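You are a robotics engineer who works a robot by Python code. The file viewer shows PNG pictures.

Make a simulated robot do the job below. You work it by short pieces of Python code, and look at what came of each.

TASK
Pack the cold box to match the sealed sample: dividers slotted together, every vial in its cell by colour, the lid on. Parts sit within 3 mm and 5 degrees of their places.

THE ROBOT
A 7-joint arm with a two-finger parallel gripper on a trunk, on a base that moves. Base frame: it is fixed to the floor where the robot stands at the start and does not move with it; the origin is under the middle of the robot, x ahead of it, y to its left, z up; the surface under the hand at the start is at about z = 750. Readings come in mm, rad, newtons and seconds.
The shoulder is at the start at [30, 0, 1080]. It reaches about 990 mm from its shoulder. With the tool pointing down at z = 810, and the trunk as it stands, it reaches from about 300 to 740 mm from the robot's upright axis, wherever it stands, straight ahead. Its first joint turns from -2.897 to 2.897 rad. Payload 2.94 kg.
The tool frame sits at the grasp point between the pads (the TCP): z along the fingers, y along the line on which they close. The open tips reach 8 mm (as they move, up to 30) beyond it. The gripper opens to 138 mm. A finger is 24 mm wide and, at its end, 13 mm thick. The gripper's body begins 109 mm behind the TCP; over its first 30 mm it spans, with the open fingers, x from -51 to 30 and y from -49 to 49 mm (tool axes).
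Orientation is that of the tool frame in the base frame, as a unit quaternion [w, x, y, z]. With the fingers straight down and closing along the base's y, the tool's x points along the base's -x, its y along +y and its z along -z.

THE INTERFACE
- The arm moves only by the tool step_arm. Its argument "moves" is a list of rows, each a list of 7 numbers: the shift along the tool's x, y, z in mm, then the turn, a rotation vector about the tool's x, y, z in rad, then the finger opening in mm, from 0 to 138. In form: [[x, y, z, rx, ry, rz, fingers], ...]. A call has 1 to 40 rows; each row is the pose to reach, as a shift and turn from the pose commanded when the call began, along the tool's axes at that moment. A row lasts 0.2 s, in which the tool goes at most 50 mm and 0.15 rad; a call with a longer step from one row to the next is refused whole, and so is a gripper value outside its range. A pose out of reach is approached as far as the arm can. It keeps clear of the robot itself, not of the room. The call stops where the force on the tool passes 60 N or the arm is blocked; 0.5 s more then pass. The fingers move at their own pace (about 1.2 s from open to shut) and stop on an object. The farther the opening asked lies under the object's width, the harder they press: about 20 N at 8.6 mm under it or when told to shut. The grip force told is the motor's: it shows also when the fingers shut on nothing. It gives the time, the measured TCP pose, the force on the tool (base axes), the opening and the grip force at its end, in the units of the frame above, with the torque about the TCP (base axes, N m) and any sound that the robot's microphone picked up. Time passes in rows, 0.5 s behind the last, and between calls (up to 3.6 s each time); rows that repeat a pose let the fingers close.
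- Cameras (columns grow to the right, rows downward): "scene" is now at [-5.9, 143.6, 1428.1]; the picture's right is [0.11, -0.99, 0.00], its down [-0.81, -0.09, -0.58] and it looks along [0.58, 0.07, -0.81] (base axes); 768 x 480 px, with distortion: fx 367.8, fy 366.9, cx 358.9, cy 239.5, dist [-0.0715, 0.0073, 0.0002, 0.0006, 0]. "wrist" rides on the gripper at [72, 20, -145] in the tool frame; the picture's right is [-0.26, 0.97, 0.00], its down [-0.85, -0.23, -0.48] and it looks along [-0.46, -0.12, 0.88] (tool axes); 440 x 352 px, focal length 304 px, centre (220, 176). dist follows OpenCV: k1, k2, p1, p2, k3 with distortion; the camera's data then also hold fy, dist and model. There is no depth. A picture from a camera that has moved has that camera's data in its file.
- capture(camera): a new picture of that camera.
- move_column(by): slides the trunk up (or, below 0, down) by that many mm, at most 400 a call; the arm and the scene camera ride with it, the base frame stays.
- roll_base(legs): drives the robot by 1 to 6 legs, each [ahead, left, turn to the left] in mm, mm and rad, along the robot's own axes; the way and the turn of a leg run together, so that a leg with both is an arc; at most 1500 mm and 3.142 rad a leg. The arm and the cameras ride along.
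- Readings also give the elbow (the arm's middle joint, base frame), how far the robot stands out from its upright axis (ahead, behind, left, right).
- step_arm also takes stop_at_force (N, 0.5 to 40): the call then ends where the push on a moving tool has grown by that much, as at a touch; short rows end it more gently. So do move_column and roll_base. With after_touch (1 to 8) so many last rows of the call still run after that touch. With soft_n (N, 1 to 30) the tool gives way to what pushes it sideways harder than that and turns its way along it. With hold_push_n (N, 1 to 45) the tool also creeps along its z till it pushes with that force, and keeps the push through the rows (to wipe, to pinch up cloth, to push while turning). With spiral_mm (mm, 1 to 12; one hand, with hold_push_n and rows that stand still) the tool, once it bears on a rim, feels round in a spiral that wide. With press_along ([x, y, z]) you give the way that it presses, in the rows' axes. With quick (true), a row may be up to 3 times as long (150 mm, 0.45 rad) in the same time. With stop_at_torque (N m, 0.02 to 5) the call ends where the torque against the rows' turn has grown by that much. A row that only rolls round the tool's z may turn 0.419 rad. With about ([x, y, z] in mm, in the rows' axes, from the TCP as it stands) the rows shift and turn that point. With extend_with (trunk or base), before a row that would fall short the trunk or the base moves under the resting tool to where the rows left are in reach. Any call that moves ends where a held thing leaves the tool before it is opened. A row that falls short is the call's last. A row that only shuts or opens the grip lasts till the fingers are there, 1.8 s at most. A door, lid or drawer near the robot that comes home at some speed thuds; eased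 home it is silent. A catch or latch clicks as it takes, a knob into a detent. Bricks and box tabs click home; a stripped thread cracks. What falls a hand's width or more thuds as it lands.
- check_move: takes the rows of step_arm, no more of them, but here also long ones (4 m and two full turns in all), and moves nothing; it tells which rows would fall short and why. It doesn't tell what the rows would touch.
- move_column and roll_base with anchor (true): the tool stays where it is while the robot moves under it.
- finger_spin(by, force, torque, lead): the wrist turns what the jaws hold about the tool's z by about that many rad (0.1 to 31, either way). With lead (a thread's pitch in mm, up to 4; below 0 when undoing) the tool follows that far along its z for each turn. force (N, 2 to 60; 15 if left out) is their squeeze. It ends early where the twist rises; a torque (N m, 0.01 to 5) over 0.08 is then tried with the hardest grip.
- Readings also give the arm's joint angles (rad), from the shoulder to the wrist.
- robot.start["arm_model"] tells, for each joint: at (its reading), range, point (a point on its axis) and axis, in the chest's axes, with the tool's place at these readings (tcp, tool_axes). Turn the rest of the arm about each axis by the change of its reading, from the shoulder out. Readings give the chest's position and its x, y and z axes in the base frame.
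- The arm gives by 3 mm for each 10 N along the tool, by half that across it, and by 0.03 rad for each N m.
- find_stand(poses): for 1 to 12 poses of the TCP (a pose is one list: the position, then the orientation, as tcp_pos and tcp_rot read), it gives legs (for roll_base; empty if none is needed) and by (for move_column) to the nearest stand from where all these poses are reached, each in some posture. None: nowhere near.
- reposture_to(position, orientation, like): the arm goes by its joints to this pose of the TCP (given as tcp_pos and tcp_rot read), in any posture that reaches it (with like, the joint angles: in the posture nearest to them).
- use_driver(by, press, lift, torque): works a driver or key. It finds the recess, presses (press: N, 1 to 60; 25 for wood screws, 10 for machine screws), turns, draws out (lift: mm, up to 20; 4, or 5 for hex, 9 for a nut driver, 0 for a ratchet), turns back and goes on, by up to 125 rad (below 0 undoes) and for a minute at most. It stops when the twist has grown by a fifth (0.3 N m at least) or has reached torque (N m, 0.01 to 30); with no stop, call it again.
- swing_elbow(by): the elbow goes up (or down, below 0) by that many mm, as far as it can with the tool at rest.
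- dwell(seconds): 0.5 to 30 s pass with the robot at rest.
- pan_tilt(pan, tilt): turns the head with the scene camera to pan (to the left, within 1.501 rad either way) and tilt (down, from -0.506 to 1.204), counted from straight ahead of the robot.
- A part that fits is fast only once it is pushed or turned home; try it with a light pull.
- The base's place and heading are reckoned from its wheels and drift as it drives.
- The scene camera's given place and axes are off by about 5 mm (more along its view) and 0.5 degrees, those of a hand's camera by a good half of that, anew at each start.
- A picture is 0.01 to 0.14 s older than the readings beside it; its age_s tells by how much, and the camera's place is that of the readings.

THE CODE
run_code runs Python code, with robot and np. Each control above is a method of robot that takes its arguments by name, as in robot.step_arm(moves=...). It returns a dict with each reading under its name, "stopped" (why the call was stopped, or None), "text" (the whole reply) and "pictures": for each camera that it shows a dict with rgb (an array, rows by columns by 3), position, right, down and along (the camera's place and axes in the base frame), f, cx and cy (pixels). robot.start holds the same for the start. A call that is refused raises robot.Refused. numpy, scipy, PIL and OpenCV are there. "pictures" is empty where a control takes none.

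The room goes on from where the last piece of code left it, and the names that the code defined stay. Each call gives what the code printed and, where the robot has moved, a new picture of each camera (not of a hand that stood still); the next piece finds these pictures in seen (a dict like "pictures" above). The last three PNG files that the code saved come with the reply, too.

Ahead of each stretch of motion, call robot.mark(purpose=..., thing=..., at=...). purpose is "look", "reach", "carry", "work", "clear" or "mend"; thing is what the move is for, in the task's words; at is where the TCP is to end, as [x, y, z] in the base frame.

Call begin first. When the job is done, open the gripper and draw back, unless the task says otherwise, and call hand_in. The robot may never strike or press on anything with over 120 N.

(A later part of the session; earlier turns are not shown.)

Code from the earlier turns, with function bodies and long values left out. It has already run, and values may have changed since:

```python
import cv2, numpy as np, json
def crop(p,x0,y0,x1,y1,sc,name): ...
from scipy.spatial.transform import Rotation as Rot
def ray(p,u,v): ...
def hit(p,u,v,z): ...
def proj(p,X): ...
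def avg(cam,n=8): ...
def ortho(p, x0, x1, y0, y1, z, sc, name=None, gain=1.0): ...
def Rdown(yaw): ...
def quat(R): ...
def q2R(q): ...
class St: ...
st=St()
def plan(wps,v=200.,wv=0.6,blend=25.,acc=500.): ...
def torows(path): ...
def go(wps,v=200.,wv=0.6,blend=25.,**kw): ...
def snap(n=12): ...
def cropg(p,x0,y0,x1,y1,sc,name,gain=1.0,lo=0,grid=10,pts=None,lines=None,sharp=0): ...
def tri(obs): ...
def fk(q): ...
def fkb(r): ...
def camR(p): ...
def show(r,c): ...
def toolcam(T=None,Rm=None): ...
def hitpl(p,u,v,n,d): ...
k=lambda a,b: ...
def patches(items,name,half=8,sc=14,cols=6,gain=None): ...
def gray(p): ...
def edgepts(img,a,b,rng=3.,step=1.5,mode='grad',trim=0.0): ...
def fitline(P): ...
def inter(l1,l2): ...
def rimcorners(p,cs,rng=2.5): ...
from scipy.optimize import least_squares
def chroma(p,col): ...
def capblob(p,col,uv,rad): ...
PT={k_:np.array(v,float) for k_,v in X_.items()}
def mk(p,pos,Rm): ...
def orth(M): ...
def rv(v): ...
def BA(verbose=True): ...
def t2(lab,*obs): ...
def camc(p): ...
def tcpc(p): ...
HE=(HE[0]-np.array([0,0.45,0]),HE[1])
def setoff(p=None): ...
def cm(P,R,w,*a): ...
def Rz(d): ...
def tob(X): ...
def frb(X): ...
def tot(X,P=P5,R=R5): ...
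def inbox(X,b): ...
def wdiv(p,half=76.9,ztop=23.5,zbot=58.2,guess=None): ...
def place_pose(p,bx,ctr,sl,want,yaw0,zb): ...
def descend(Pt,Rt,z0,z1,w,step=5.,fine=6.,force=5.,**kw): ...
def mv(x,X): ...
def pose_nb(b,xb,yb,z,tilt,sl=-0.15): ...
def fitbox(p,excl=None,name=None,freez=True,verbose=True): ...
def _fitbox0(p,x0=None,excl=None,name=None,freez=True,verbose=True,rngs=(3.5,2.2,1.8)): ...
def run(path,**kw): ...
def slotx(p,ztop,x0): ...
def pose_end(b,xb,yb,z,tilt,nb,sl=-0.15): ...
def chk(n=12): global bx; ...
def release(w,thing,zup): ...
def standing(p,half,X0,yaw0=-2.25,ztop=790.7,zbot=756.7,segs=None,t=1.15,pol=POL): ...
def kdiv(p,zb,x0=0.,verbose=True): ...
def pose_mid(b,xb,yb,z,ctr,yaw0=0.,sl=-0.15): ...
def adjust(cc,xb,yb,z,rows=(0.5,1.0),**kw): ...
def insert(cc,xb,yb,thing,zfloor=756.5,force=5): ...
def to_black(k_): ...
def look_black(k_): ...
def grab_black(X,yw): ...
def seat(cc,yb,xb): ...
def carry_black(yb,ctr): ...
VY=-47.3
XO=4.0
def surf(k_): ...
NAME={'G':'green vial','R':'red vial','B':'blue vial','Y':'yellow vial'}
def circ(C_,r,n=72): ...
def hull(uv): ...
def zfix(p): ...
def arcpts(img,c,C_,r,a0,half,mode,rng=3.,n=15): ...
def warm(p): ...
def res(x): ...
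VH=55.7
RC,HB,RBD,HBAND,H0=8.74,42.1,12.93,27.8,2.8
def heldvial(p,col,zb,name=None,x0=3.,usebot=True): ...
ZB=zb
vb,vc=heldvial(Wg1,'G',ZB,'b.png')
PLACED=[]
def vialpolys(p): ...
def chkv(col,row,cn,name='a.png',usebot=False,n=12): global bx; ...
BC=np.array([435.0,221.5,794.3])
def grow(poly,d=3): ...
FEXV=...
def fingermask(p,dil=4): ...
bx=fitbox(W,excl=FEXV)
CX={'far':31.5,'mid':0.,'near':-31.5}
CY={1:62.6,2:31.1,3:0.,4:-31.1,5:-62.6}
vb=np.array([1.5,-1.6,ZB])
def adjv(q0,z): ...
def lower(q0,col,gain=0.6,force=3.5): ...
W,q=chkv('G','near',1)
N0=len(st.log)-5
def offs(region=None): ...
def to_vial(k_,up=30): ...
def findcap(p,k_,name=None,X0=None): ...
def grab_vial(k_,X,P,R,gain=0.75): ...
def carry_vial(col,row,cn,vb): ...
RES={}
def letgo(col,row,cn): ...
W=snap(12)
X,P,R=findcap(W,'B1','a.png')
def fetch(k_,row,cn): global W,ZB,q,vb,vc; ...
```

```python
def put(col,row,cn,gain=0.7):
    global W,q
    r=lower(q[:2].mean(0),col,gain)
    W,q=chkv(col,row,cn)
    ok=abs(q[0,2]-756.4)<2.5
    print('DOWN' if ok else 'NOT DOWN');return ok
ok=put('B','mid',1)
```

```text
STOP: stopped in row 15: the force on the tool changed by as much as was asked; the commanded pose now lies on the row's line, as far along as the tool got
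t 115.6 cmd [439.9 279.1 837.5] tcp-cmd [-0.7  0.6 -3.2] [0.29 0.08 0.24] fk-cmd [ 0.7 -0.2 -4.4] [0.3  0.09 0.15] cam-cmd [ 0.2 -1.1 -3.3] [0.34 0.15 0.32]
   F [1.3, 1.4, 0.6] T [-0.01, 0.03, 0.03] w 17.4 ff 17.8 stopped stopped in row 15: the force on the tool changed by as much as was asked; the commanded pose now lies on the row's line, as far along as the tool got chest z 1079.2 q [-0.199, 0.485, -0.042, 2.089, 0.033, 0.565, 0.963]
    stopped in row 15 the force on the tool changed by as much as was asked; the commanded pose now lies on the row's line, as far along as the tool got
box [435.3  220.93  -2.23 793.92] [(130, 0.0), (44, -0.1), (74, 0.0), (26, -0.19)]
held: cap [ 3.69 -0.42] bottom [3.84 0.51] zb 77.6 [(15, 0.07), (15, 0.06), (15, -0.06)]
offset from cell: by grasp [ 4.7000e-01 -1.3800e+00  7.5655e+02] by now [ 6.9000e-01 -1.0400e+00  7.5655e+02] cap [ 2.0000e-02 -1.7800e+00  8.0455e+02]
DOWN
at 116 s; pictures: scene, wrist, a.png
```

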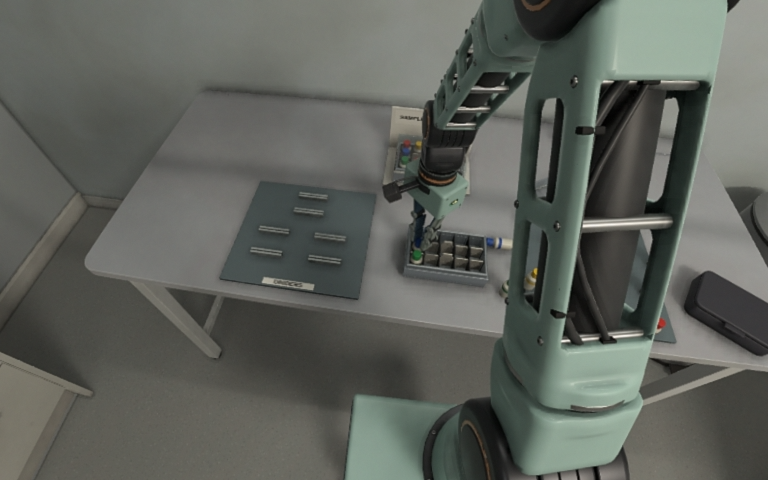

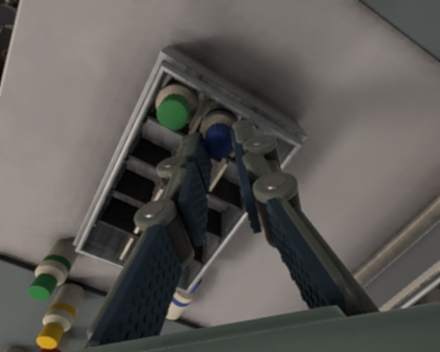

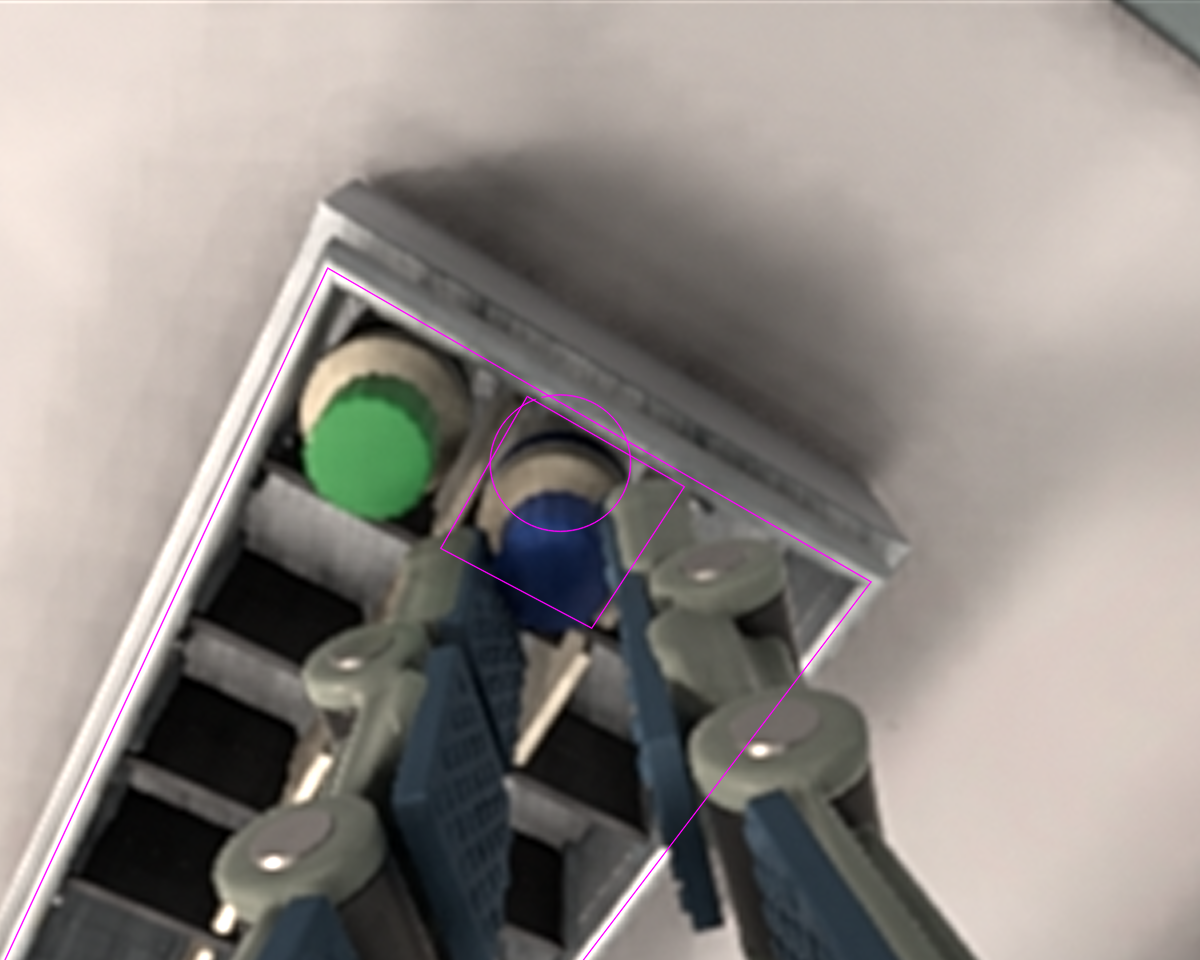

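```python
def lower(q0,col,gain=0.6,force=3.5,drift=(0.2,-1.1)):
    d=-(Rz(bx[2])@np.array([0.65*q0[0]+drift[0],0.9*q0[1]+drift[1],0]));D=q0[2]-756.4;Pm=st.P+st.dP
    robot.mark(purpose="carry",thing=NAME[col],at=[float(Pm[0]),float(Pm[1]),float(Pm[2]-D)])
    zs=[1.5,4.5]+list(np.arange(9,D-6,5))+[D-4,D-2,D,D+2,D+4,D+6]
    print('correction',np.round(d,2))
    return run([(st.P+d-[0,0,z],st.R,8) for z in zs],stop_at_force=force)
letgo('B','mid',1)
r=to_vial('R2');W=snap(12);X,P,R=findcap(W,'R2','a.png')
```

```text
t 116.2 cmd [439.9 279.1 837.5] tcp-cmd [-0.7  0.6 -3.2] [0.29 0.08 0.24] fk-cmd [ 0.7 -0.2 -4.4] [0.3  0.09 0.15] cam-cmd [ 0.2 -1.2 -3.3] [0.34 0.15 0.32]
   F [-0.1, -0.5, 0.2] T [0.02, 0.01, -0.02] w 24.4 ff 0.1 stopped None chest z 1079.2 q [-0.199, 0.485, -0.042, 2.089, 0.033, 0.565, 0.963]
    mean force [0.26, -0.25, 0.16]
box [435.33 220.66  -2.26 793.93] [(130, -0.0), (21, -0.18), (53, 0.01), (21, -0.11)]
standing at [ 0.77 61.98] off its place by [ 0.77 -0.22]
t 119.4 cmd [ 412.3 -132.2  851.8] tcp-cmd [ 0.6 -0.2 -5.2] [0.13 0.02 0.05] fk-cmd [ 1.7 -0.4 -5.4] [ 0.13 -0.04 -0.01] cam-cmd [ 2.2 -1.3 -3.2] [0.07 0.14 0.09]
   F [0.6, 0.1, 0.0] T [0.01, -0.03, 0.0] w 37.4 ff 0.0 stopped None chest z 1079.2 q [0.634, 0.653, -0.134, 1.721, 0.12, 0.771, 0.002]
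cap [ 411.   -129.46] blob [ 411.   -129.39] map [ 410.9 -127.6] in tool [ 5.13 -0.22 41.82]
at 119 s; pictures: scene, wrist, a.png
```

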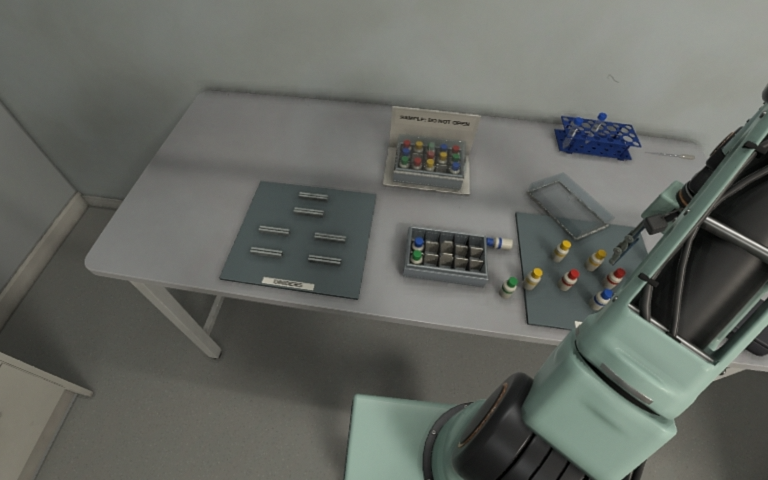

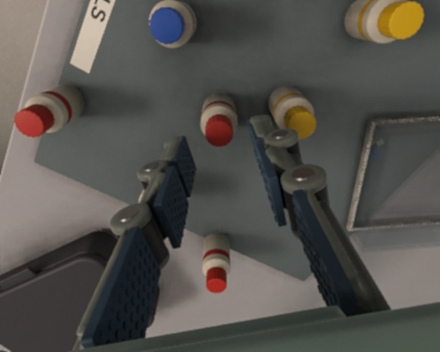

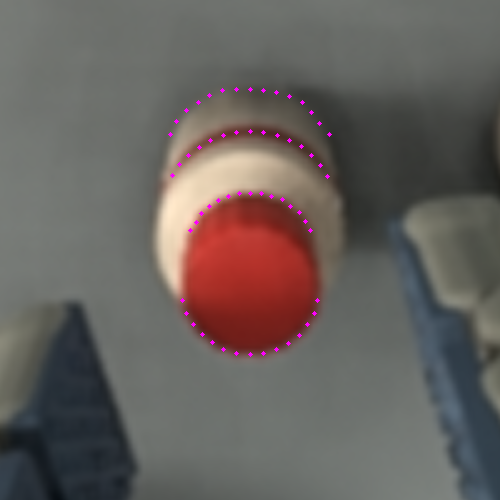

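```python
fetch('R2','far',1)
```

```text
t 121.4 cmd [ 411.6 -131.8  838.4] tcp-cmd [ 0.1 -1.7 -4. ] [0.13 0.02 0.05] fk-cmd [ 0.4 -1.  -4.7] [0.21 0.04 0.04] cam-cmd [ 0.2 -0.5 -2.7] [0.15 0.27 0.07]
   F [-0.9, -0.4, -0.4] T [-0.01, -0.01, 0.03] w 17.8 ff 19.2 stopped None chest z 1079.2 q [0.639, 0.674, -0.131, 1.728, 0.124, 0.745, -0.005]
    mean force [-0.27, -0.37, 0.1]
held: cap [ 4.81 -0.1 ] bottom [4.48 0.67] zb 78.2 [(15, -0.46), (15, -0.18), (15, -0.18), (15, 0.2)]
t 124.9 cmd [470.9 277.8 887.2] tcp-cmd [ 0.2 -0.6 -0.9] [0.26 0.02 0.31] fk-cmd [ 0.8 -0.1 -2.8] [0.3  0.13 0.28] cam-cmd [ 0.2 -0.6 -2. ] [0.29 0.07 0.27]
   F [-0.1, -0.1, 0.0] T [0.01, -0.06, -0.01] w 17.8 ff 18.5 stopped None chest z 1078.9 q [-0.147, 0.438, 0.002, 1.958, -0.003, 0.744, 0.979]
box [435.1  221.52  -2.41 793.49] [(115, -0.01), (78, -0.0), (10, -0.48), (45, 0.02)]
held: cap [ 5.15 -0.2 ] bottom [3.29 0.42] zb 78.2 [(15, -0.17), (15, -0.28), (15, 0.14)]
offset from cell: by grasp [ 5.0000e-02 -6.7000e-01  8.0749e+02] by now [ 7.2000e-01 -1.6900e+00  8.0749e+02] cap [-1.1700e+00 -7.7000e-01  8.5549e+02]
at 125 s; pictures: scene, wrist, b.png, a.png
```

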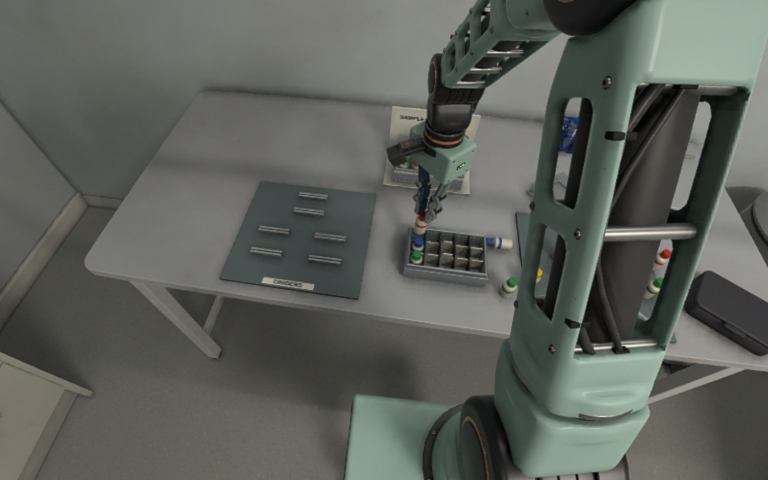

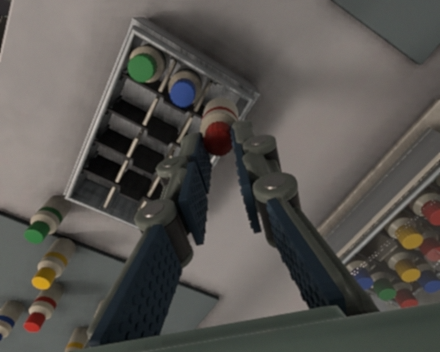

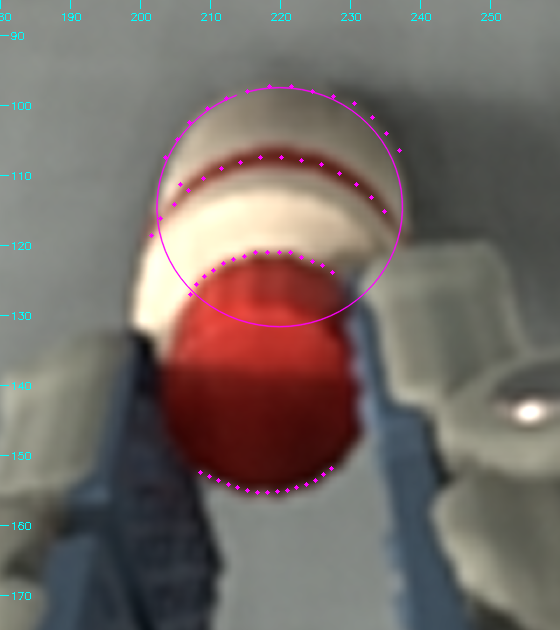

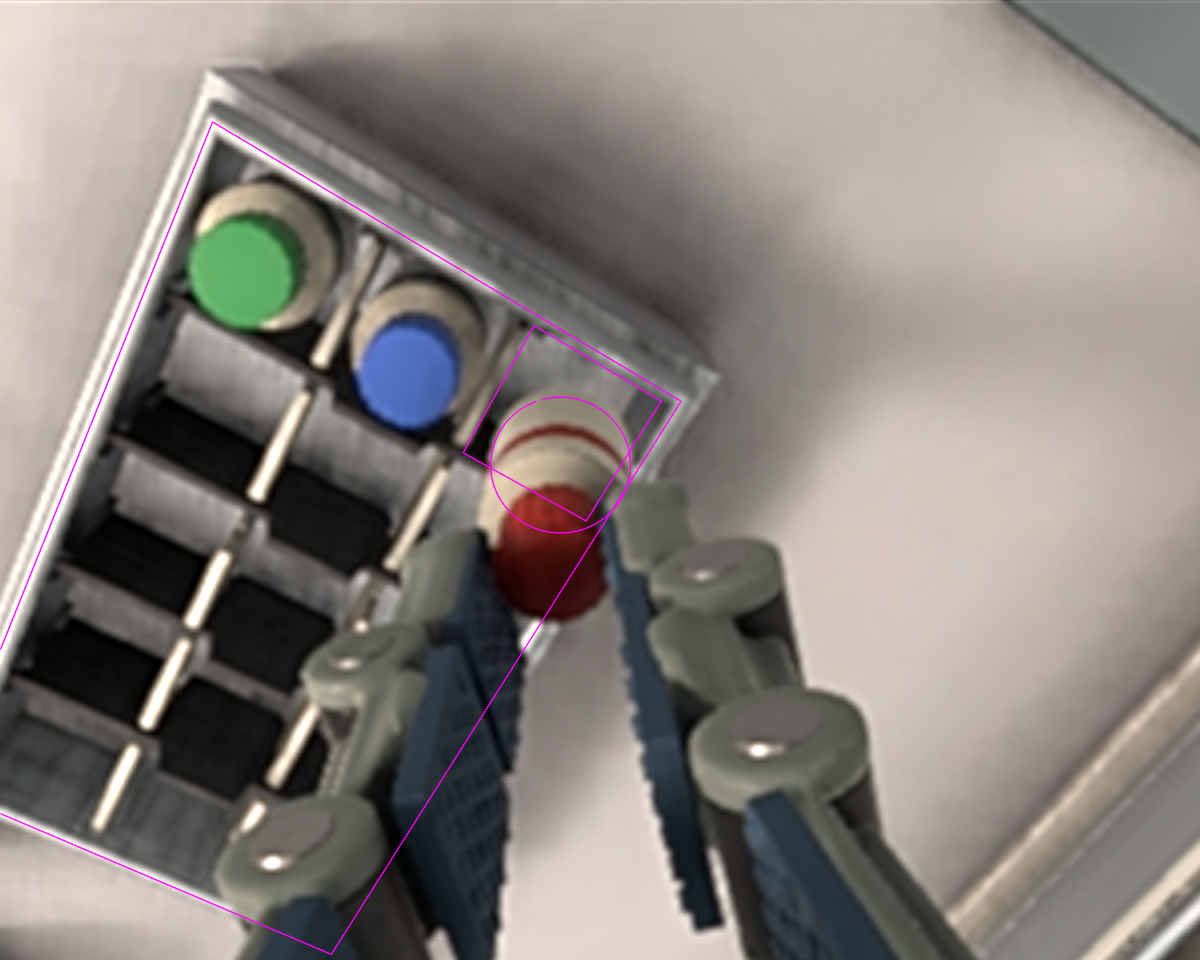

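```python
def e_of(L,qq,row,cn,vb_): return frb([qq[0]+CX[row],qq[1]+CY[cn],0])[0][:2]-(L['P']+L['R']@vb_)[:2]
def findL(t): return [L for L in st.log if abs(L['r']['time_s']-t)<0.06][0]
v1=np.array([1.5,-1.6,77.5]);v2=np.array([3.76,.12,77.6])
EH=[e_of(findL(100.5),(.52,.86),'near',1,v1),e_of(findL(112.2),(-1.06,1.19),'mid',1,v2)]
EF=[e_of(findL(101.6),(-.82,-1.7),'near',1,v1),e_of(findL(104.5),(.06,-.13),'near',1,v1),e_of(findL(115.6),(.47,-1.38),'mid',1,v2)]
print(np.round(EH,2),np.round(EF,2),np.round(e_of(st.log[-1],q[0],'far',1,vb),2))
def put(col,row,cn,force=3.5):
    global W,q
    eh=e_of(st.log[-1],q[0],row,cn,vb);EH.append(eh);drift=0.6*(np.mean(EF[-5:],0)-eh)
    q0=0.7*q[0]+0.3*q[1];d=np.r_[-(Rz(bx[2])@q0)[:2]-drift,0];D=q0[2]-756.4;Pm=st.P+st.dP
    robot.mark(purpose="carry",thing=NAME[col],at=[float(Pm[0]),float(Pm[1]),float(Pm[2]-D)])
    zs=[1.5,4.5]+list(np.arange(9,D-6,5))+[D-4,D-2,D,D+2,D+4,D+6]
    print('correction',np.round(d,2),'drift',np.round(drift,2))
    r=run([(st.P+d-[0,0,z],st.R,8) for z in zs],stop_at_force=force)
    W,q=chkv(col,row,cn)
    ok=abs(q[0,2]-756.4)<2.5
    if ok: EF.append(e_of(st.log[-1],q[0],row,cn,vb))
    print('DOWN' if ok else 'NOT DOWN',np.round(eh,2),np.round(EF[-1],2));return ok
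ok=put('R','far',1)
```

```text
[[ 0.19  2.87]
 [-0.64  3.13]] [[-0.7   1.2 ]
 [-0.27  1.44]
 [ 0.13  1.23]] [0.38 1.05]
correction [0.18 0.84 0.  ] drift [-0.39  0.15]
STOP: stopped in row 14: the force on the tool changed by as much as was asked; the commanded pose now lies on the row's line, as far along as the tool got
t 128.2 cmd [471.  278.6 836. ] tcp-cmd [ 0.3  1.7 -2.2] [ 0.36 -0.03 -0.15] fk-cmd [ 0.2  0.8 -1.9] [ 0.28  0.07 -0.27] cam-cmd [ 0.4  1.3 -1.6] [ 0.21  0.08 -0.13]
   F [-0.2, -0.5, 0.3] T [0.02, -0.01, 0.01] w 17.8 ff 18.1 stopped stopped in row 14: the force on the tool changed by as much as was asked; the commanded pose now lies on the row's line, as far along as the tool got chest z 1078.9 q [-0.155, 0.538, -0.003, 1.981, 0.0, 0.62, 0.99]
    stopped in row 14 the force on the tool changed by as much as was asked; the commanded pose now lies on the row's line, as far along as the tool got
box [435.64 221.68  -2.37 793.58] [(129, 0.0), (65, -0.11), (21, 0.49), (53, -0.11)]
held: cap [4.78 0.03] bottom [ 3.48 -1.42] zb 78.2 [(15, -0.13), (15, -0.02), (10, 0.0)]
offset from cell: by grasp [-6.3000e-01  1.2900e+00  7.5668e+02] by now [ -1.41  -0.89 756.68] cap [ -1.43   1.16 804.67]
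DOWN [0.38 1.05] [-0.41  2.19]
at 128 s; pictures: scene, wrist, a.png
```

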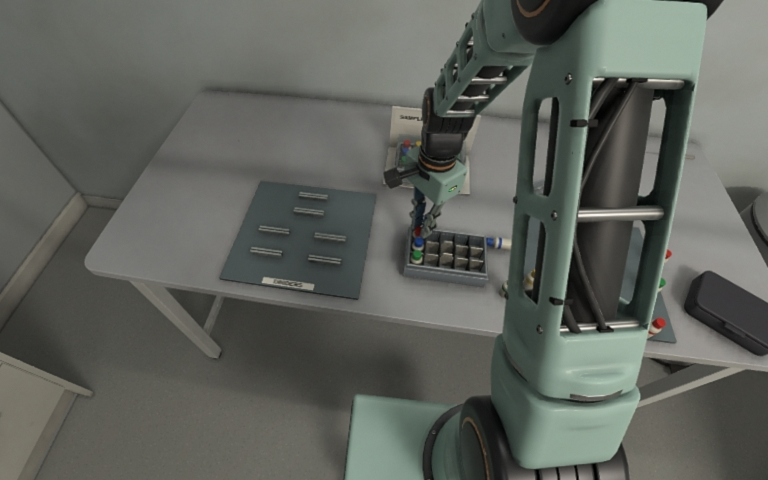

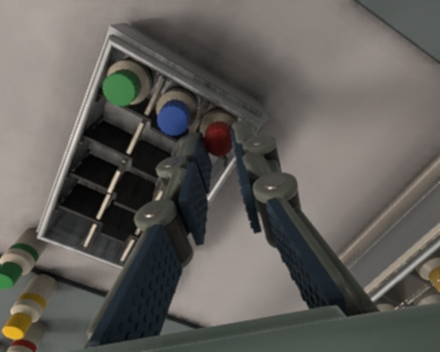

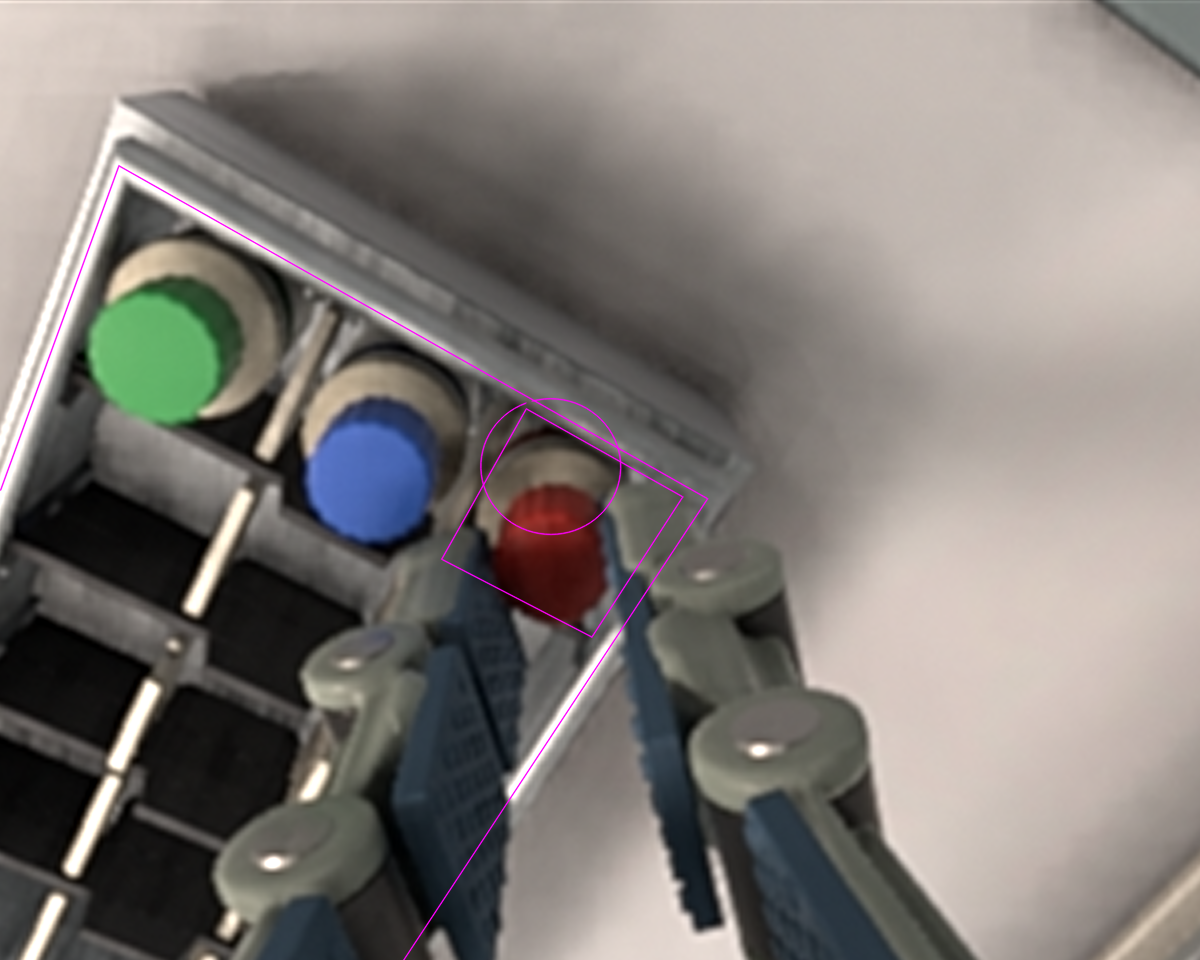

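```python
def nxt(col,row,cn,k_):
    global W,X,P,R
    letgo(col,row,cn)
    r=to_vial(k_);W=snap(12);X,P,R=findcap(W,k_,'a.png')
nxt('R','far',1,'R3')
```

```text
t 128.8 cmd [471.  278.6 836. ] tcp-cmd [ 0.2  1.6 -2.3] [ 0.36 -0.03 -0.15] fk-cmd [ 0.3  0.8 -1.9] [ 0.28  0.07 -0.27] cam-cmd [ 0.3  1.2 -1.6] [ 0.21  0.09 -0.12]
   F [-0.4, 0.1, 0.2] T [0.0, -0.02, 0.05] w 24.6 ff 0.1 stopped None chest z 1078.9 q [-0.155, 0.538, -0.003, 1.981, 0.0, 0.62, 0.99]
    mean force [0.19, -0.12, -0.3]
box [435.64 221.6   -2.39 793.71] [(129, 0.0), (58, -0.11), (7, 0.58), (49, -0.0)]
standing at [30.79 64.67] off its place by [-0.31  2.47]
t 132.2 cmd [ 306.9 -179.7  850.7] tcp-cmd [ 1.8  0.1 -5.3] [0.09 0.01 0.15] fk-cmd [ 1.1  0.7 -4.2] [ 0.15 -0.01  0.11] cam-cmd [ 1.   0.9 -2.4] [0.08 0.   0.31]
   F [0.3, 0.2, -0.5] T [0.0, 0.05, 0.0] w 37.6 ff 0.1 stopped None chest z 1078.9 q [0.853, 0.578, -0.131, 1.861, 0.115, 0.707, -0.223]
cap [ 304.96 -174.68] blob [ 304.93 -174.7 ] map [ 305.5 -175.7] in tool [ 5.16 -0.35 41.35]
at 132 s; pictures: scene, wrist, a.png
```

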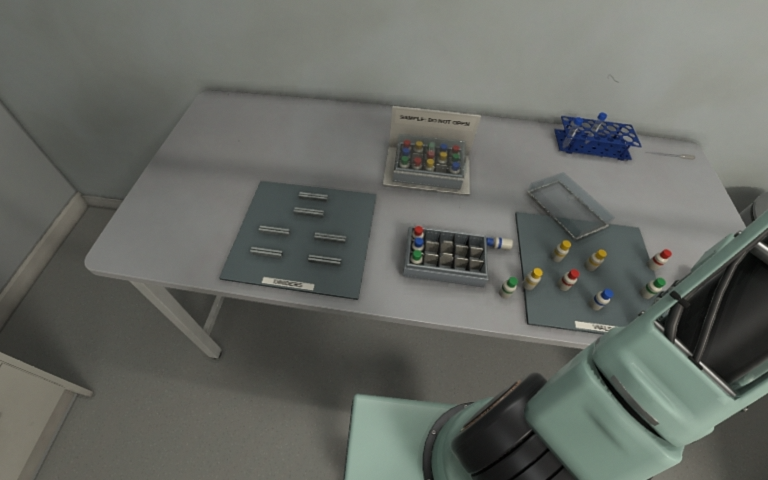

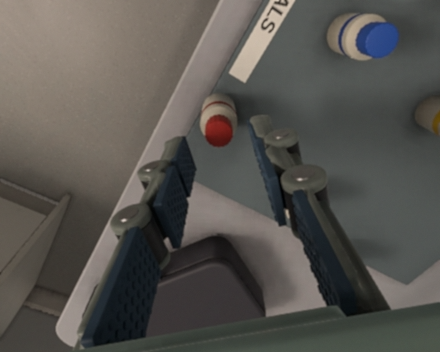

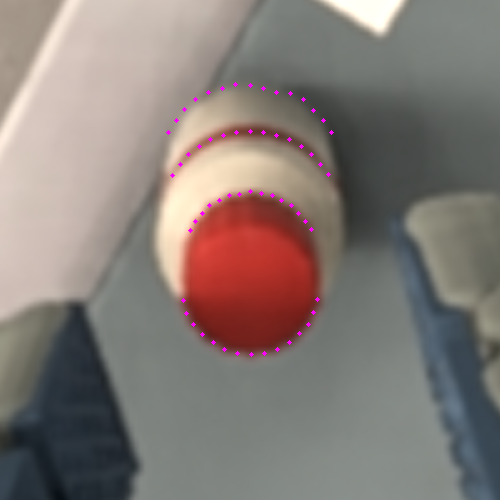

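```python
def survey(W,b,items):
    c=camc(W);out={}
    for col,row,cn in items:
        nom=np.array([{'far':31.1,'mid':0,'near':-31.1}[row],(3-cn)*31.1]);X=Rz(b[2])@np.r_[nom,0]+[b[0],b[1],756.4+b[3]-BC[2]]
        uv=proj(c,X+[0,0,VH])[0]
        if not(18<uv[0]<422 and 18<uv[1]<300) or any(cv2.pointPolygonTest(np.array(f,np.float32),(float(uv[0]),float(uv[1])),True)>-13 for f in FEXV): continue
        ch=chroma(W,col);lin=ch*(W['rgbf'].sum(2)+15);a0=np.arctan2(*(c['position']-X)[1::-1])
        spec=[(lin,VH,RC,a0+np.pi,85,'fall'),(gray(W) if col!='Y' else ch,HB,RC,a0,70,'abs')]
        for rng in(5,2):
            Q=[np.array([hit(c,*e,X[2]+h)[:2] for e in arcpts(im,c,X+[0,0,h],r_,a,hf,md,rng)]).reshape(-1,2) for im,h,r_,a,hf,md in spec]
            s_=least_squares(lambda x:np.concatenate([np.linalg.norm(q-x,axis=1)-RC for q in Q]),X[:2],loss='cauchy',f_scale=0.35);X[:2]=s_.x
        o=inbox(X,b)[0][:2]-nom;obl=np.degrees(np.arctan2(np.linalg.norm((c['position']-X)[:2]),c['position'][2]-X[2]-50))
        SURV.setdefault((row,cn),[]).append((o,obl));out[(row,cn)]=(np.round(o,1).tolist(),round(obl))
    print('survey',out)
SURV={};DONE=[('G','near',1),('B','mid',1),('R','far',1)]
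CX={'far':31.3,'mid':0.,'near':-31.3};CY={1:62.3,2:31.1,3:0.,4:-31.1,5:-62.4}
fetch('R3','near',2);survey(W,bx,DONE)
```

```text
t 133.7 cmd [ 306.3 -179.3  837.7] tcp-cmd [ 0.2 -0.2 -4. ] [0.09 0.01 0.15] fk-cmd [ 0.9  0.5 -4.9] [0.17 0.05 0.22] cam-cmd [ 0.7  0.1 -2.9] [0.11 0.03 0.24]
   F [0.0, -0.5, -0.4] T [0.0, 0.02, -0.02] w 17.6 ff 16.7 stopped None chest z 1078.9 q [0.857, 0.604, -0.127, 1.866, 0.119, 0.677, -0.229]
    mean force [0.09, -0.33, -0.01]
held: cap [ 4.1  -0.22] bottom [3.68 0.78] zb 77.4 [(15, -0.55), (15, -0.21), (15, -0.19), (15, 0.24)]
t 137.1 cmd [406.3 249.1 885.4] tcp-cmd [-1.2  0.8 -1.8] [ 0.29 -0.1   0.27] fk-cmd [-1.1  1.  -2.7] [0.28 0.14 0.23] cam-cmd [-0.3 -0.  -1. ] [0.3  0.1  0.19]
   F [-0.2, 0.7, -0.5] T [-0.02, -0.01, -0.01] w 17.6 ff 17.2 stopped None chest z 1079.3 q [0.005, 0.3, 0.119, 2.196, -0.058, 0.648, 0.983]
box [435.95 221.47  -2.28 794.65] [(74, 0.0), (68, -0.01), (49, 0.0), (17, 0.01)]
held: cap [ 4.06 -0.34] bottom [ 3.22 -0.13] zb 77.4 [(15, -0.36), (15, -0.09), (15, 0.04)]
offset from cell: by grasp [-1.5000e+00 -3.8000e-01  8.0622e+02] by now [ -1.81  -1.34 806.22] cap [ -2.6   -0.92 854.22]
survey {('near', 1): ([-0.0, 1.2], 12), ('mid', 1): ([1.2, -0.1], 19), ('far', 1): ([0.3, 2.2], 25)}
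at 137 s; pictures: scene, wrist, b.png, a.png
```

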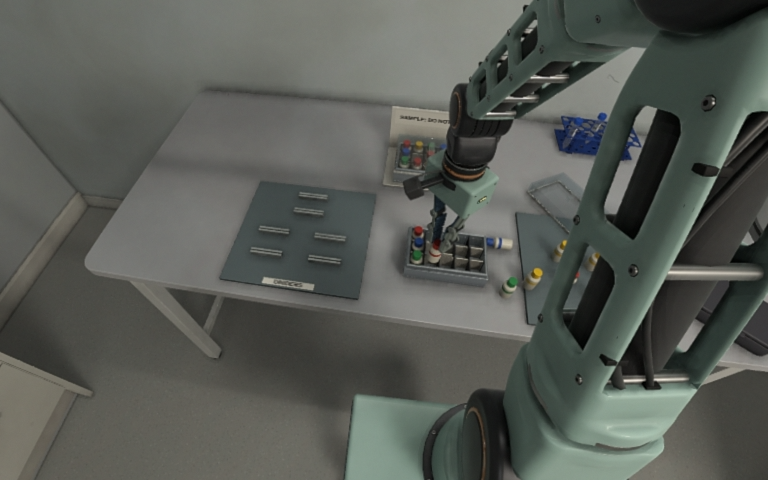

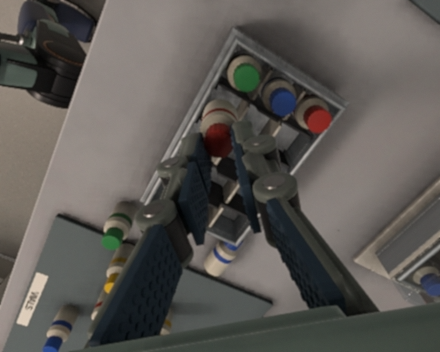

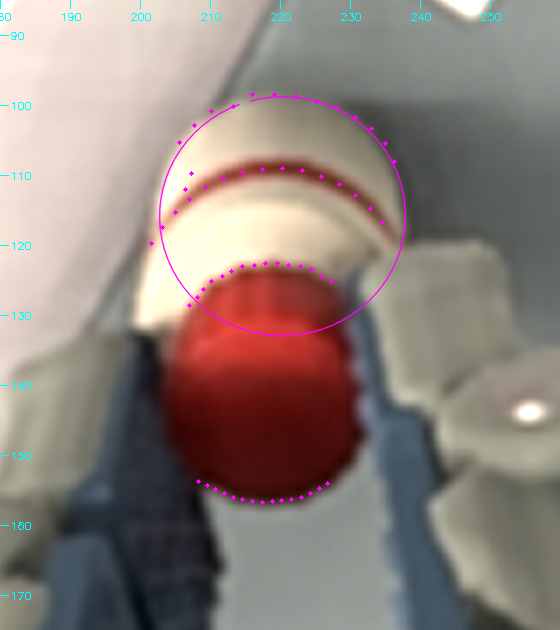

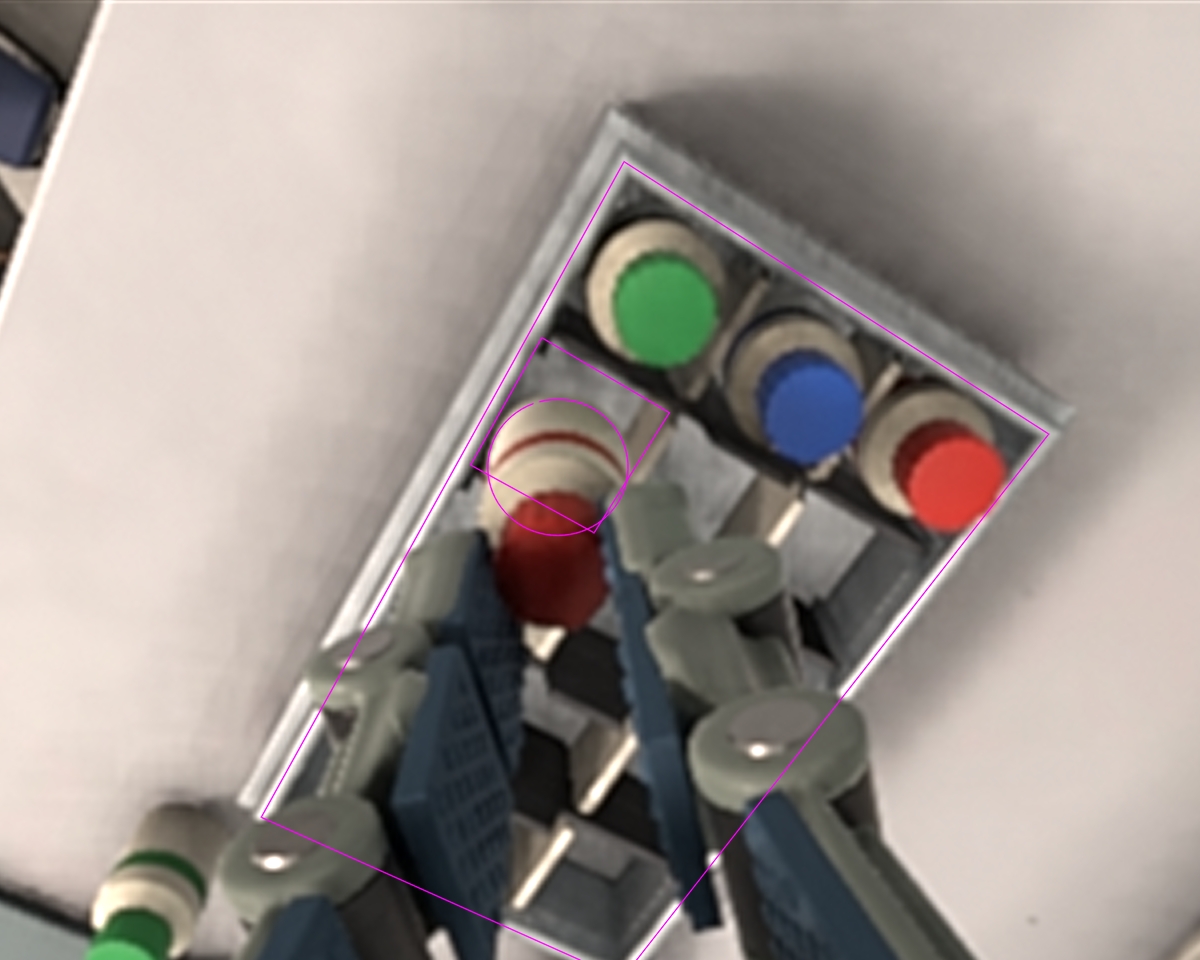

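```python
def put(col,row,cn,force=3.5):
    global W,q
    eh=e_of(st.log[-1],q[0],row,cn,vb);EH.append(eh);drift=0.6*(np.mean(EF[-5:],0)-eh)
    q0=0.7*q[0]+0.3*q[1];e=(Rz(bx[2])@q0)[:2];d=np.r_[0.5*(-e-drift)+0.5*(-0.55*e),0];D=q0[2]-756.4;Pm=st.P+st.dP
    robot.mark(purpose="carry",thing=NAME[col],at=[float(Pm[0]),float(Pm[1]),float(Pm[2]-D)])
    zs=[1.5,4.5]+list(np.arange(9,D-6,5))+[D-4,D-2,D,D+2,D+4,D+6]
    print('correction',np.round(d,2),'drift',np.round(drift,2))
    r=run([(st.P+d-[0,0,z],st.R,8) for z in zs],stop_at_force=force)
    W,q=chkv(col,row,cn)
    ok=abs(q[0,2]-756.4)<2.5
    if ok: EF.append(e_of(st.log[-1],q[0],row,cn,vb));survey(W,bx,DONE);DONE.append((col,row,cn))
    print('DOWN' if ok else 'NOT DOWN',np.round(eh,2),np.round(EF[-1],2));return ok
ok=put('R','near',2)
```

```text
correction [1.02 0.49 0.  ] drift [ 0.46 -0.04]
STOP: stopped in row 14: the force on the tool changed by as much as was asked; the commanded pose now lies on the row's line, as far along as the tool got
t 140.4 cmd [407.3 249.6 836.2] tcp-cmd [-1.   0.5 -1.7] [ 0.29 -0.1   0.27] fk-cmd [ 0.3  0.2 -3. ] [0.24 0.05 0.3 ] cam-cmd [-1.  -0.7 -0.9] [0.22 0.09 0.21]
   F [0.1, 0.2, 0.6] T [-0.03, -0.01, -0.02] w 17.6 ff 17.7 stopped stopped in row 14: the force on the tool changed by as much as was asked; the commanded pose now lies on the row's line, as far along as the tool got chest z 1079.2 q [-0.016, 0.422, 0.096, 2.211, -0.082, 0.51, 1.002]
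    stopped in row 14 the force on the tool changed by as much as was asked; the commanded pose now lies on the row's line, as far along as the tool got
box [434.1  220.94  -2.27 795.48] [(57, -0.02), (74, -0.01), (68, -0.0), (29, -0.01)]
held: cap [4.13 0.05] bottom [ 2.95 -0.84] zb 77.4 [(15, -0.13), (15, -0.18), (15, 0.07)]
offset from cell: by grasp [ 6.9000e-01 -2.5000e-01  7.5638e+02] by now [ 6.0000e-02 -1.9100e+00  7.5638e+02] cap [-2.1000e-01 -4.1000e-01  8.0438e+02]
survey {('mid', 1): ([1.3, -0.1], 23), ('far', 1): ([0.3, 2.3], 31)}
DOWN [-1.08  1.58] [0.08 1.14]
at 140 s; pictures: scene, wrist, a.png
```

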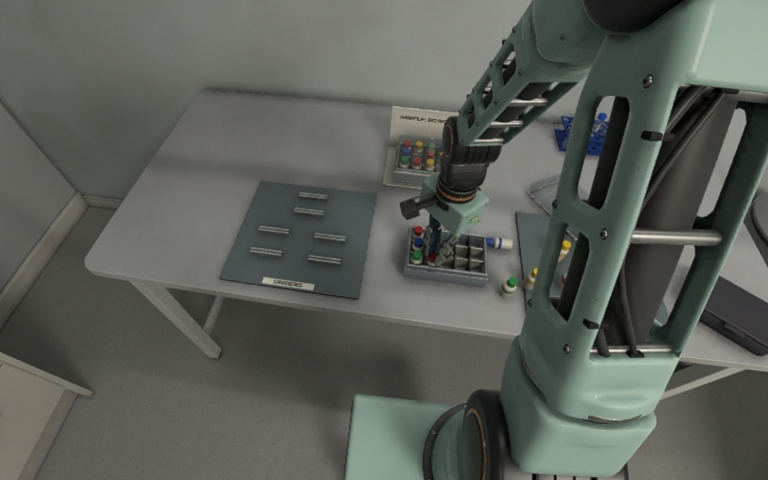

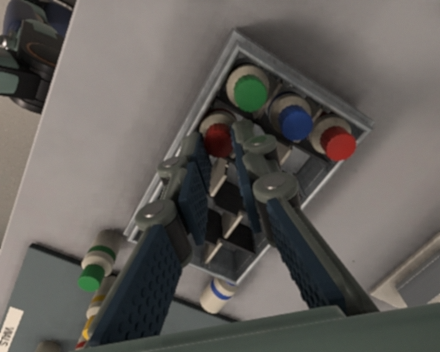

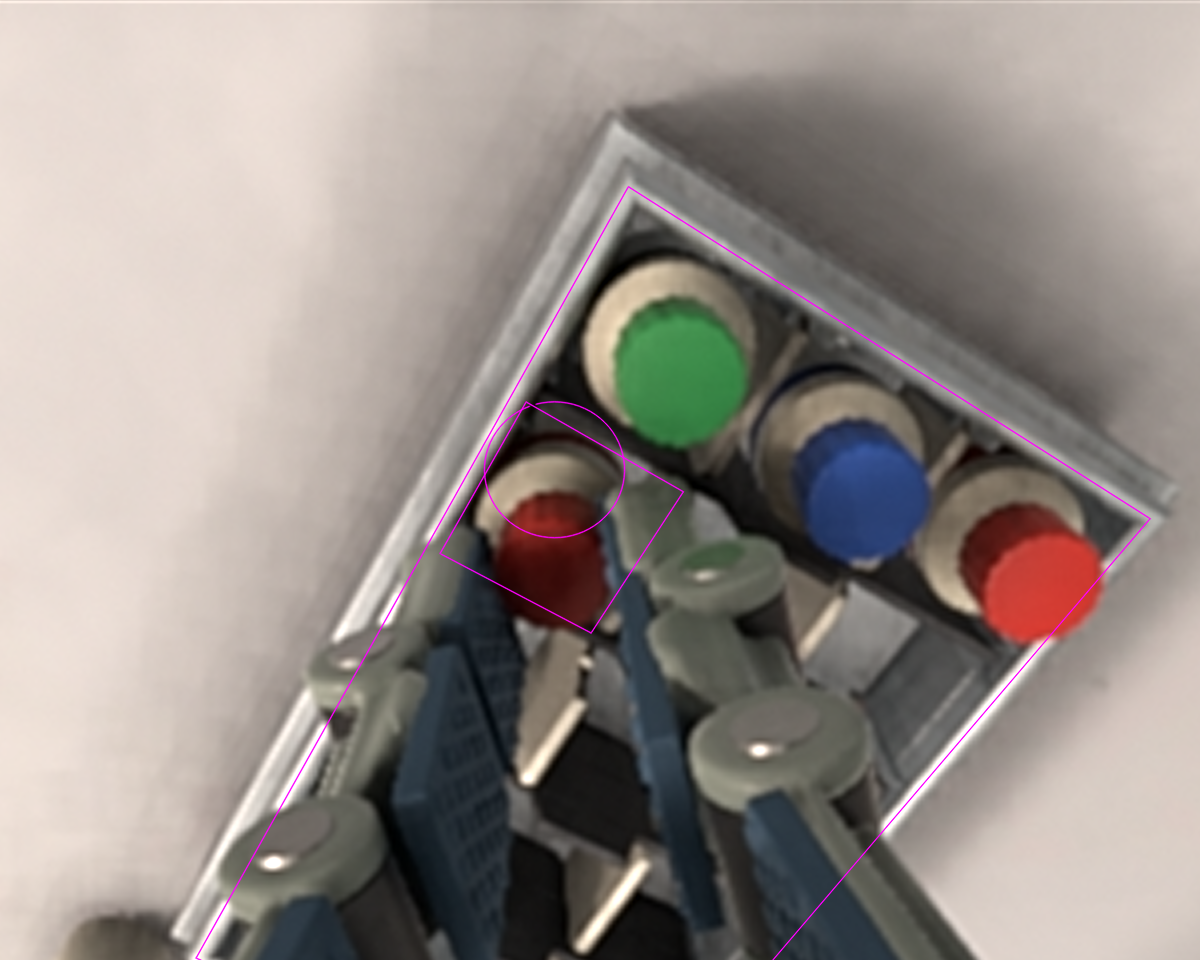

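```python
nxt('R','near',2,'Y2')
```

```text
t 141.1 cmd [407.3 249.6 836.2] tcp-cmd [-1.1  0.5 -1.7] [ 0.29 -0.1   0.27] fk-cmd [ 0.3  0.2 -2.9] [0.24 0.05 0.3 ] cam-cmd [-1.  -0.7 -0.9] [0.22 0.1  0.21]
   F [1.7, 0.1, 0.8] T [0.01, -0.01, 0.01] w 24.4 ff 0.1 stopped None chest z 1079.3 q [-0.016, 0.422, 0.096, 2.211, -0.082, 0.51, 1.002]
    mean force [0.0, 0.03, -0.14]
box [434.23 220.92  -2.26 795.45] [(28, 0.0), (73, -0.0), (56, -0.0), (24, -0.0)]
standing at [-31.29  31.21] off its place by [-0.19  0.11]
t 143.8 cmd [ 454.3 -103.   850.7] tcp-cmd [ 1.2  1.1 -3.2] [0.22 0.02 0.18] fk-cmd [ 1.5  2.  -3.9] [0.2  0.1  0.26] cam-cmd [ 1.3  1.3 -3. ] [0.24 0.17 0.35]
   F [-0.2, 0.7, -0.8] T [-0.02, 0.0, -0.04] w 37.6 ff 0.2 stopped None chest z 1079.1 q [0.654, 0.677, 0.024, 1.665, -0.019, 0.799, 0.204]
cap [ 452.77 -100.11] blob [452.61 -99.86] map [452.9 -99. ] in tool [ 2.45 -2.   41.91]
at 144 s; pictures: scene, wrist, a.png
```

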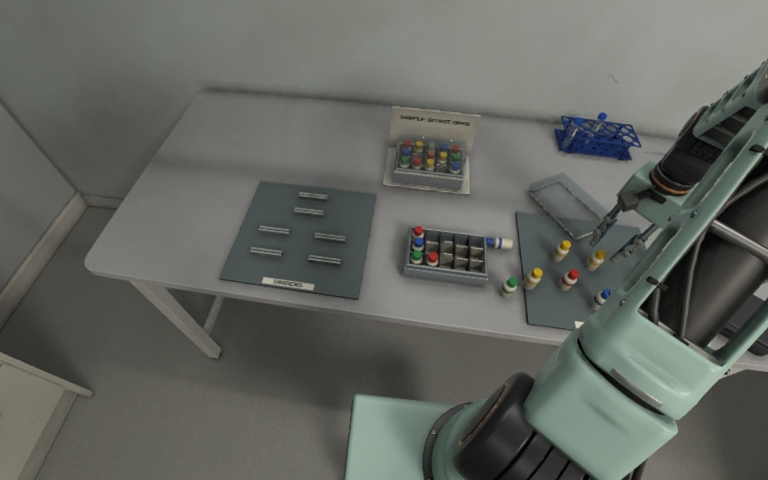

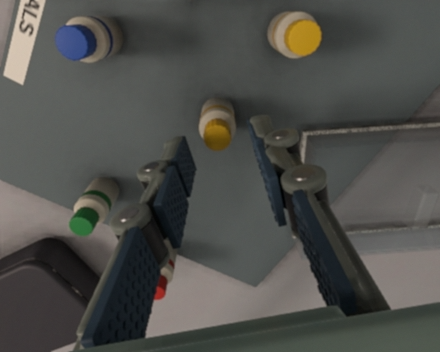

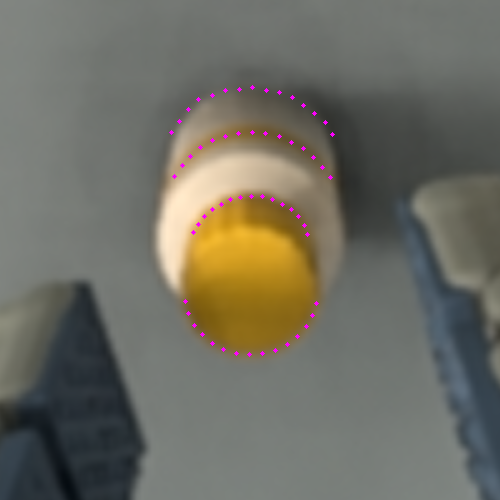

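```python
WL1=W;WL1['cz']=zfix(W)[0]
def heldvial(p,col,zb,name=None,x0=3.,usebot=True):
    tc=toolcam(*HE);ch=chroma(p,col);lin=ch*(p['rgbf'].sum(2)+15);g=gray(p) if col!='Y' else ch;wm=warm(p)
    x=np.array([x0,0,x0,0.]);a0=np.arctan2(17.5,68)
    ax=lambda x,h:np.r_[x[2:]+(x[:2]-x[2:])*h/48,zb-h]
    spec=[(lin,VH,RC,a0+np.pi,40,'fall'),(g,HB,RC,a0-0.15,48,'abs'),(ch,HBAND,RBD,a0-0.1,58,'ridge')]+([(wm,H0,RBD,a0-0.1,65,'fall')] if usebot else [])
    for rng in(4.5,2.5):
        E=[arcpts(im,tc,ax(x,h),r_,a,hf,md,rng) for im,h,r_,a,hf,md in spec]
        Q=[np.array([hitpl(tc,*e,[0,0,1],zb-s_[1])[:2] for e in e_]).reshape(-1,2) for e_,s_ in zip(E,spec)]
        def res(x): return np.r_[np.concatenate([np.linalg.norm(q-ax(x,s_[1])[:2],axis=1)-s_[2] for q,s_ in zip(Q,spec)]),(x[:2]-x[2:])*0.35,(x[1]+0.3)*0.6]
        s=least_squares(res,x,loss='cauchy',f_scale=0.35);x=s.x
    i=0;rs=[]
    for q in Q: rs.append((len(q),round(float(np.median(s.fun[i:i+len(q)])),2) if len(q) else None));i+=len(q)
    print('held: cap',np.round(x[:2],2),'bottom',np.round(x[2:],2),'zb %.1f'%zb,rs)
    if name: cropg(p,180,85,260,175,5,name,1.8,0,grid=10,sharp=0.5,pts=np.vstack(E),lines=[proj(tc,circ(ax(x,H0),RBD))])
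    return np.r_[x[2:],zb],np.r_[x[:2],zb-48]
def grab_vial(k_,X,P,R,gain=0.65):
    Rt=Rdown(VY);zt=surf(k_)+VH
    T=np.r_[X[:2]-(Rt@[XO,0,0])[:2],zt+21.7];d=(T-P)*[gain,gain,1];Rn=st.R
    path=[(st.P+d*[min(1,f*1.7),min(1,f*1.7),f],Rn,w) for f,w in((.3,30),(.7,28),(1,26))]
    path+=[(path[-1][0],Rn,8.0)]*2
    r=run(path);W=snap(12);return W
fetch('Y2','far',2);survey(W,bx,DONE)
```

```text
t 145.3 cmd [ 454.  -104.6  837.2] tcp-cmd [ 0.8  1.9 -3.5] [0.22 0.02 0.18] fk-cmd [ 2.   1.6 -3.4] [0.2  0.08 0.21] cam-cmd [ 2.   1.7 -1.4] [0.28 0.18 0.18]
   F [-0.3, 0.7, 0.0] T [0.0, -0.02, -0.03] w 17.5 ff 17.3 stopped None chest z 1079.1 q [0.656, 0.703, 0.023, 1.663, -0.019, 0.775, 0.202]
    mean force [-0.01, -0.19, 0.31]
held: cap [ 3.67 -0.08] bottom [ 3.7  -1.26] zb 78.0 [(15, -0.83), (15, -0.22), (15, -0.01), (15, 0.13)]
t 148.3 cmd [470.8 248.6 885.5] tcp-cmd [-0.8  1.6 -2.5] [0.37 0.06 0.33] fk-cmd [-0.8  0.1 -3.5] [0.3  0.16 0.25] cam-cmd [-0.8  0.3 -2.2] [0.33 0.15 0.32]
   F [-0.2, 0.6, -0.5] T [-0.01, 0.0, -0.01] w 17.5 ff 17.8 stopped None chest z 1079.1 q [0.023, 0.436, 0.127, 1.976, -0.079, 0.735, 0.979]
box [435.76 221.08  -2.37 794.28] [(123, 0.01), (60, 0.06), (35, -0.3), (44, 0.11)]
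held: cap [ 4.42 -0.25] bottom [ 2.29 -1.5 ] zb 78.0 [(15, -0.13), (15, -0.64), (15, 0.12)]
offset from cell: by grasp [ -1.56   1.29 804.97] by now [-7.3000e-01  1.2000e-01  8.0496e+02] cap [ -1.31   2.46 852.97]
survey {('near', 1): ([-0.8, 1.1], 10), ('mid', 1): ([0.4, -0.3], 8), ('far', 1): ([-0.5, 2.4], 12), ('near', 2): ([-1.1, -0.3], 17)}
at 148 s; pictures: scene, wrist, b.png, a.png
```

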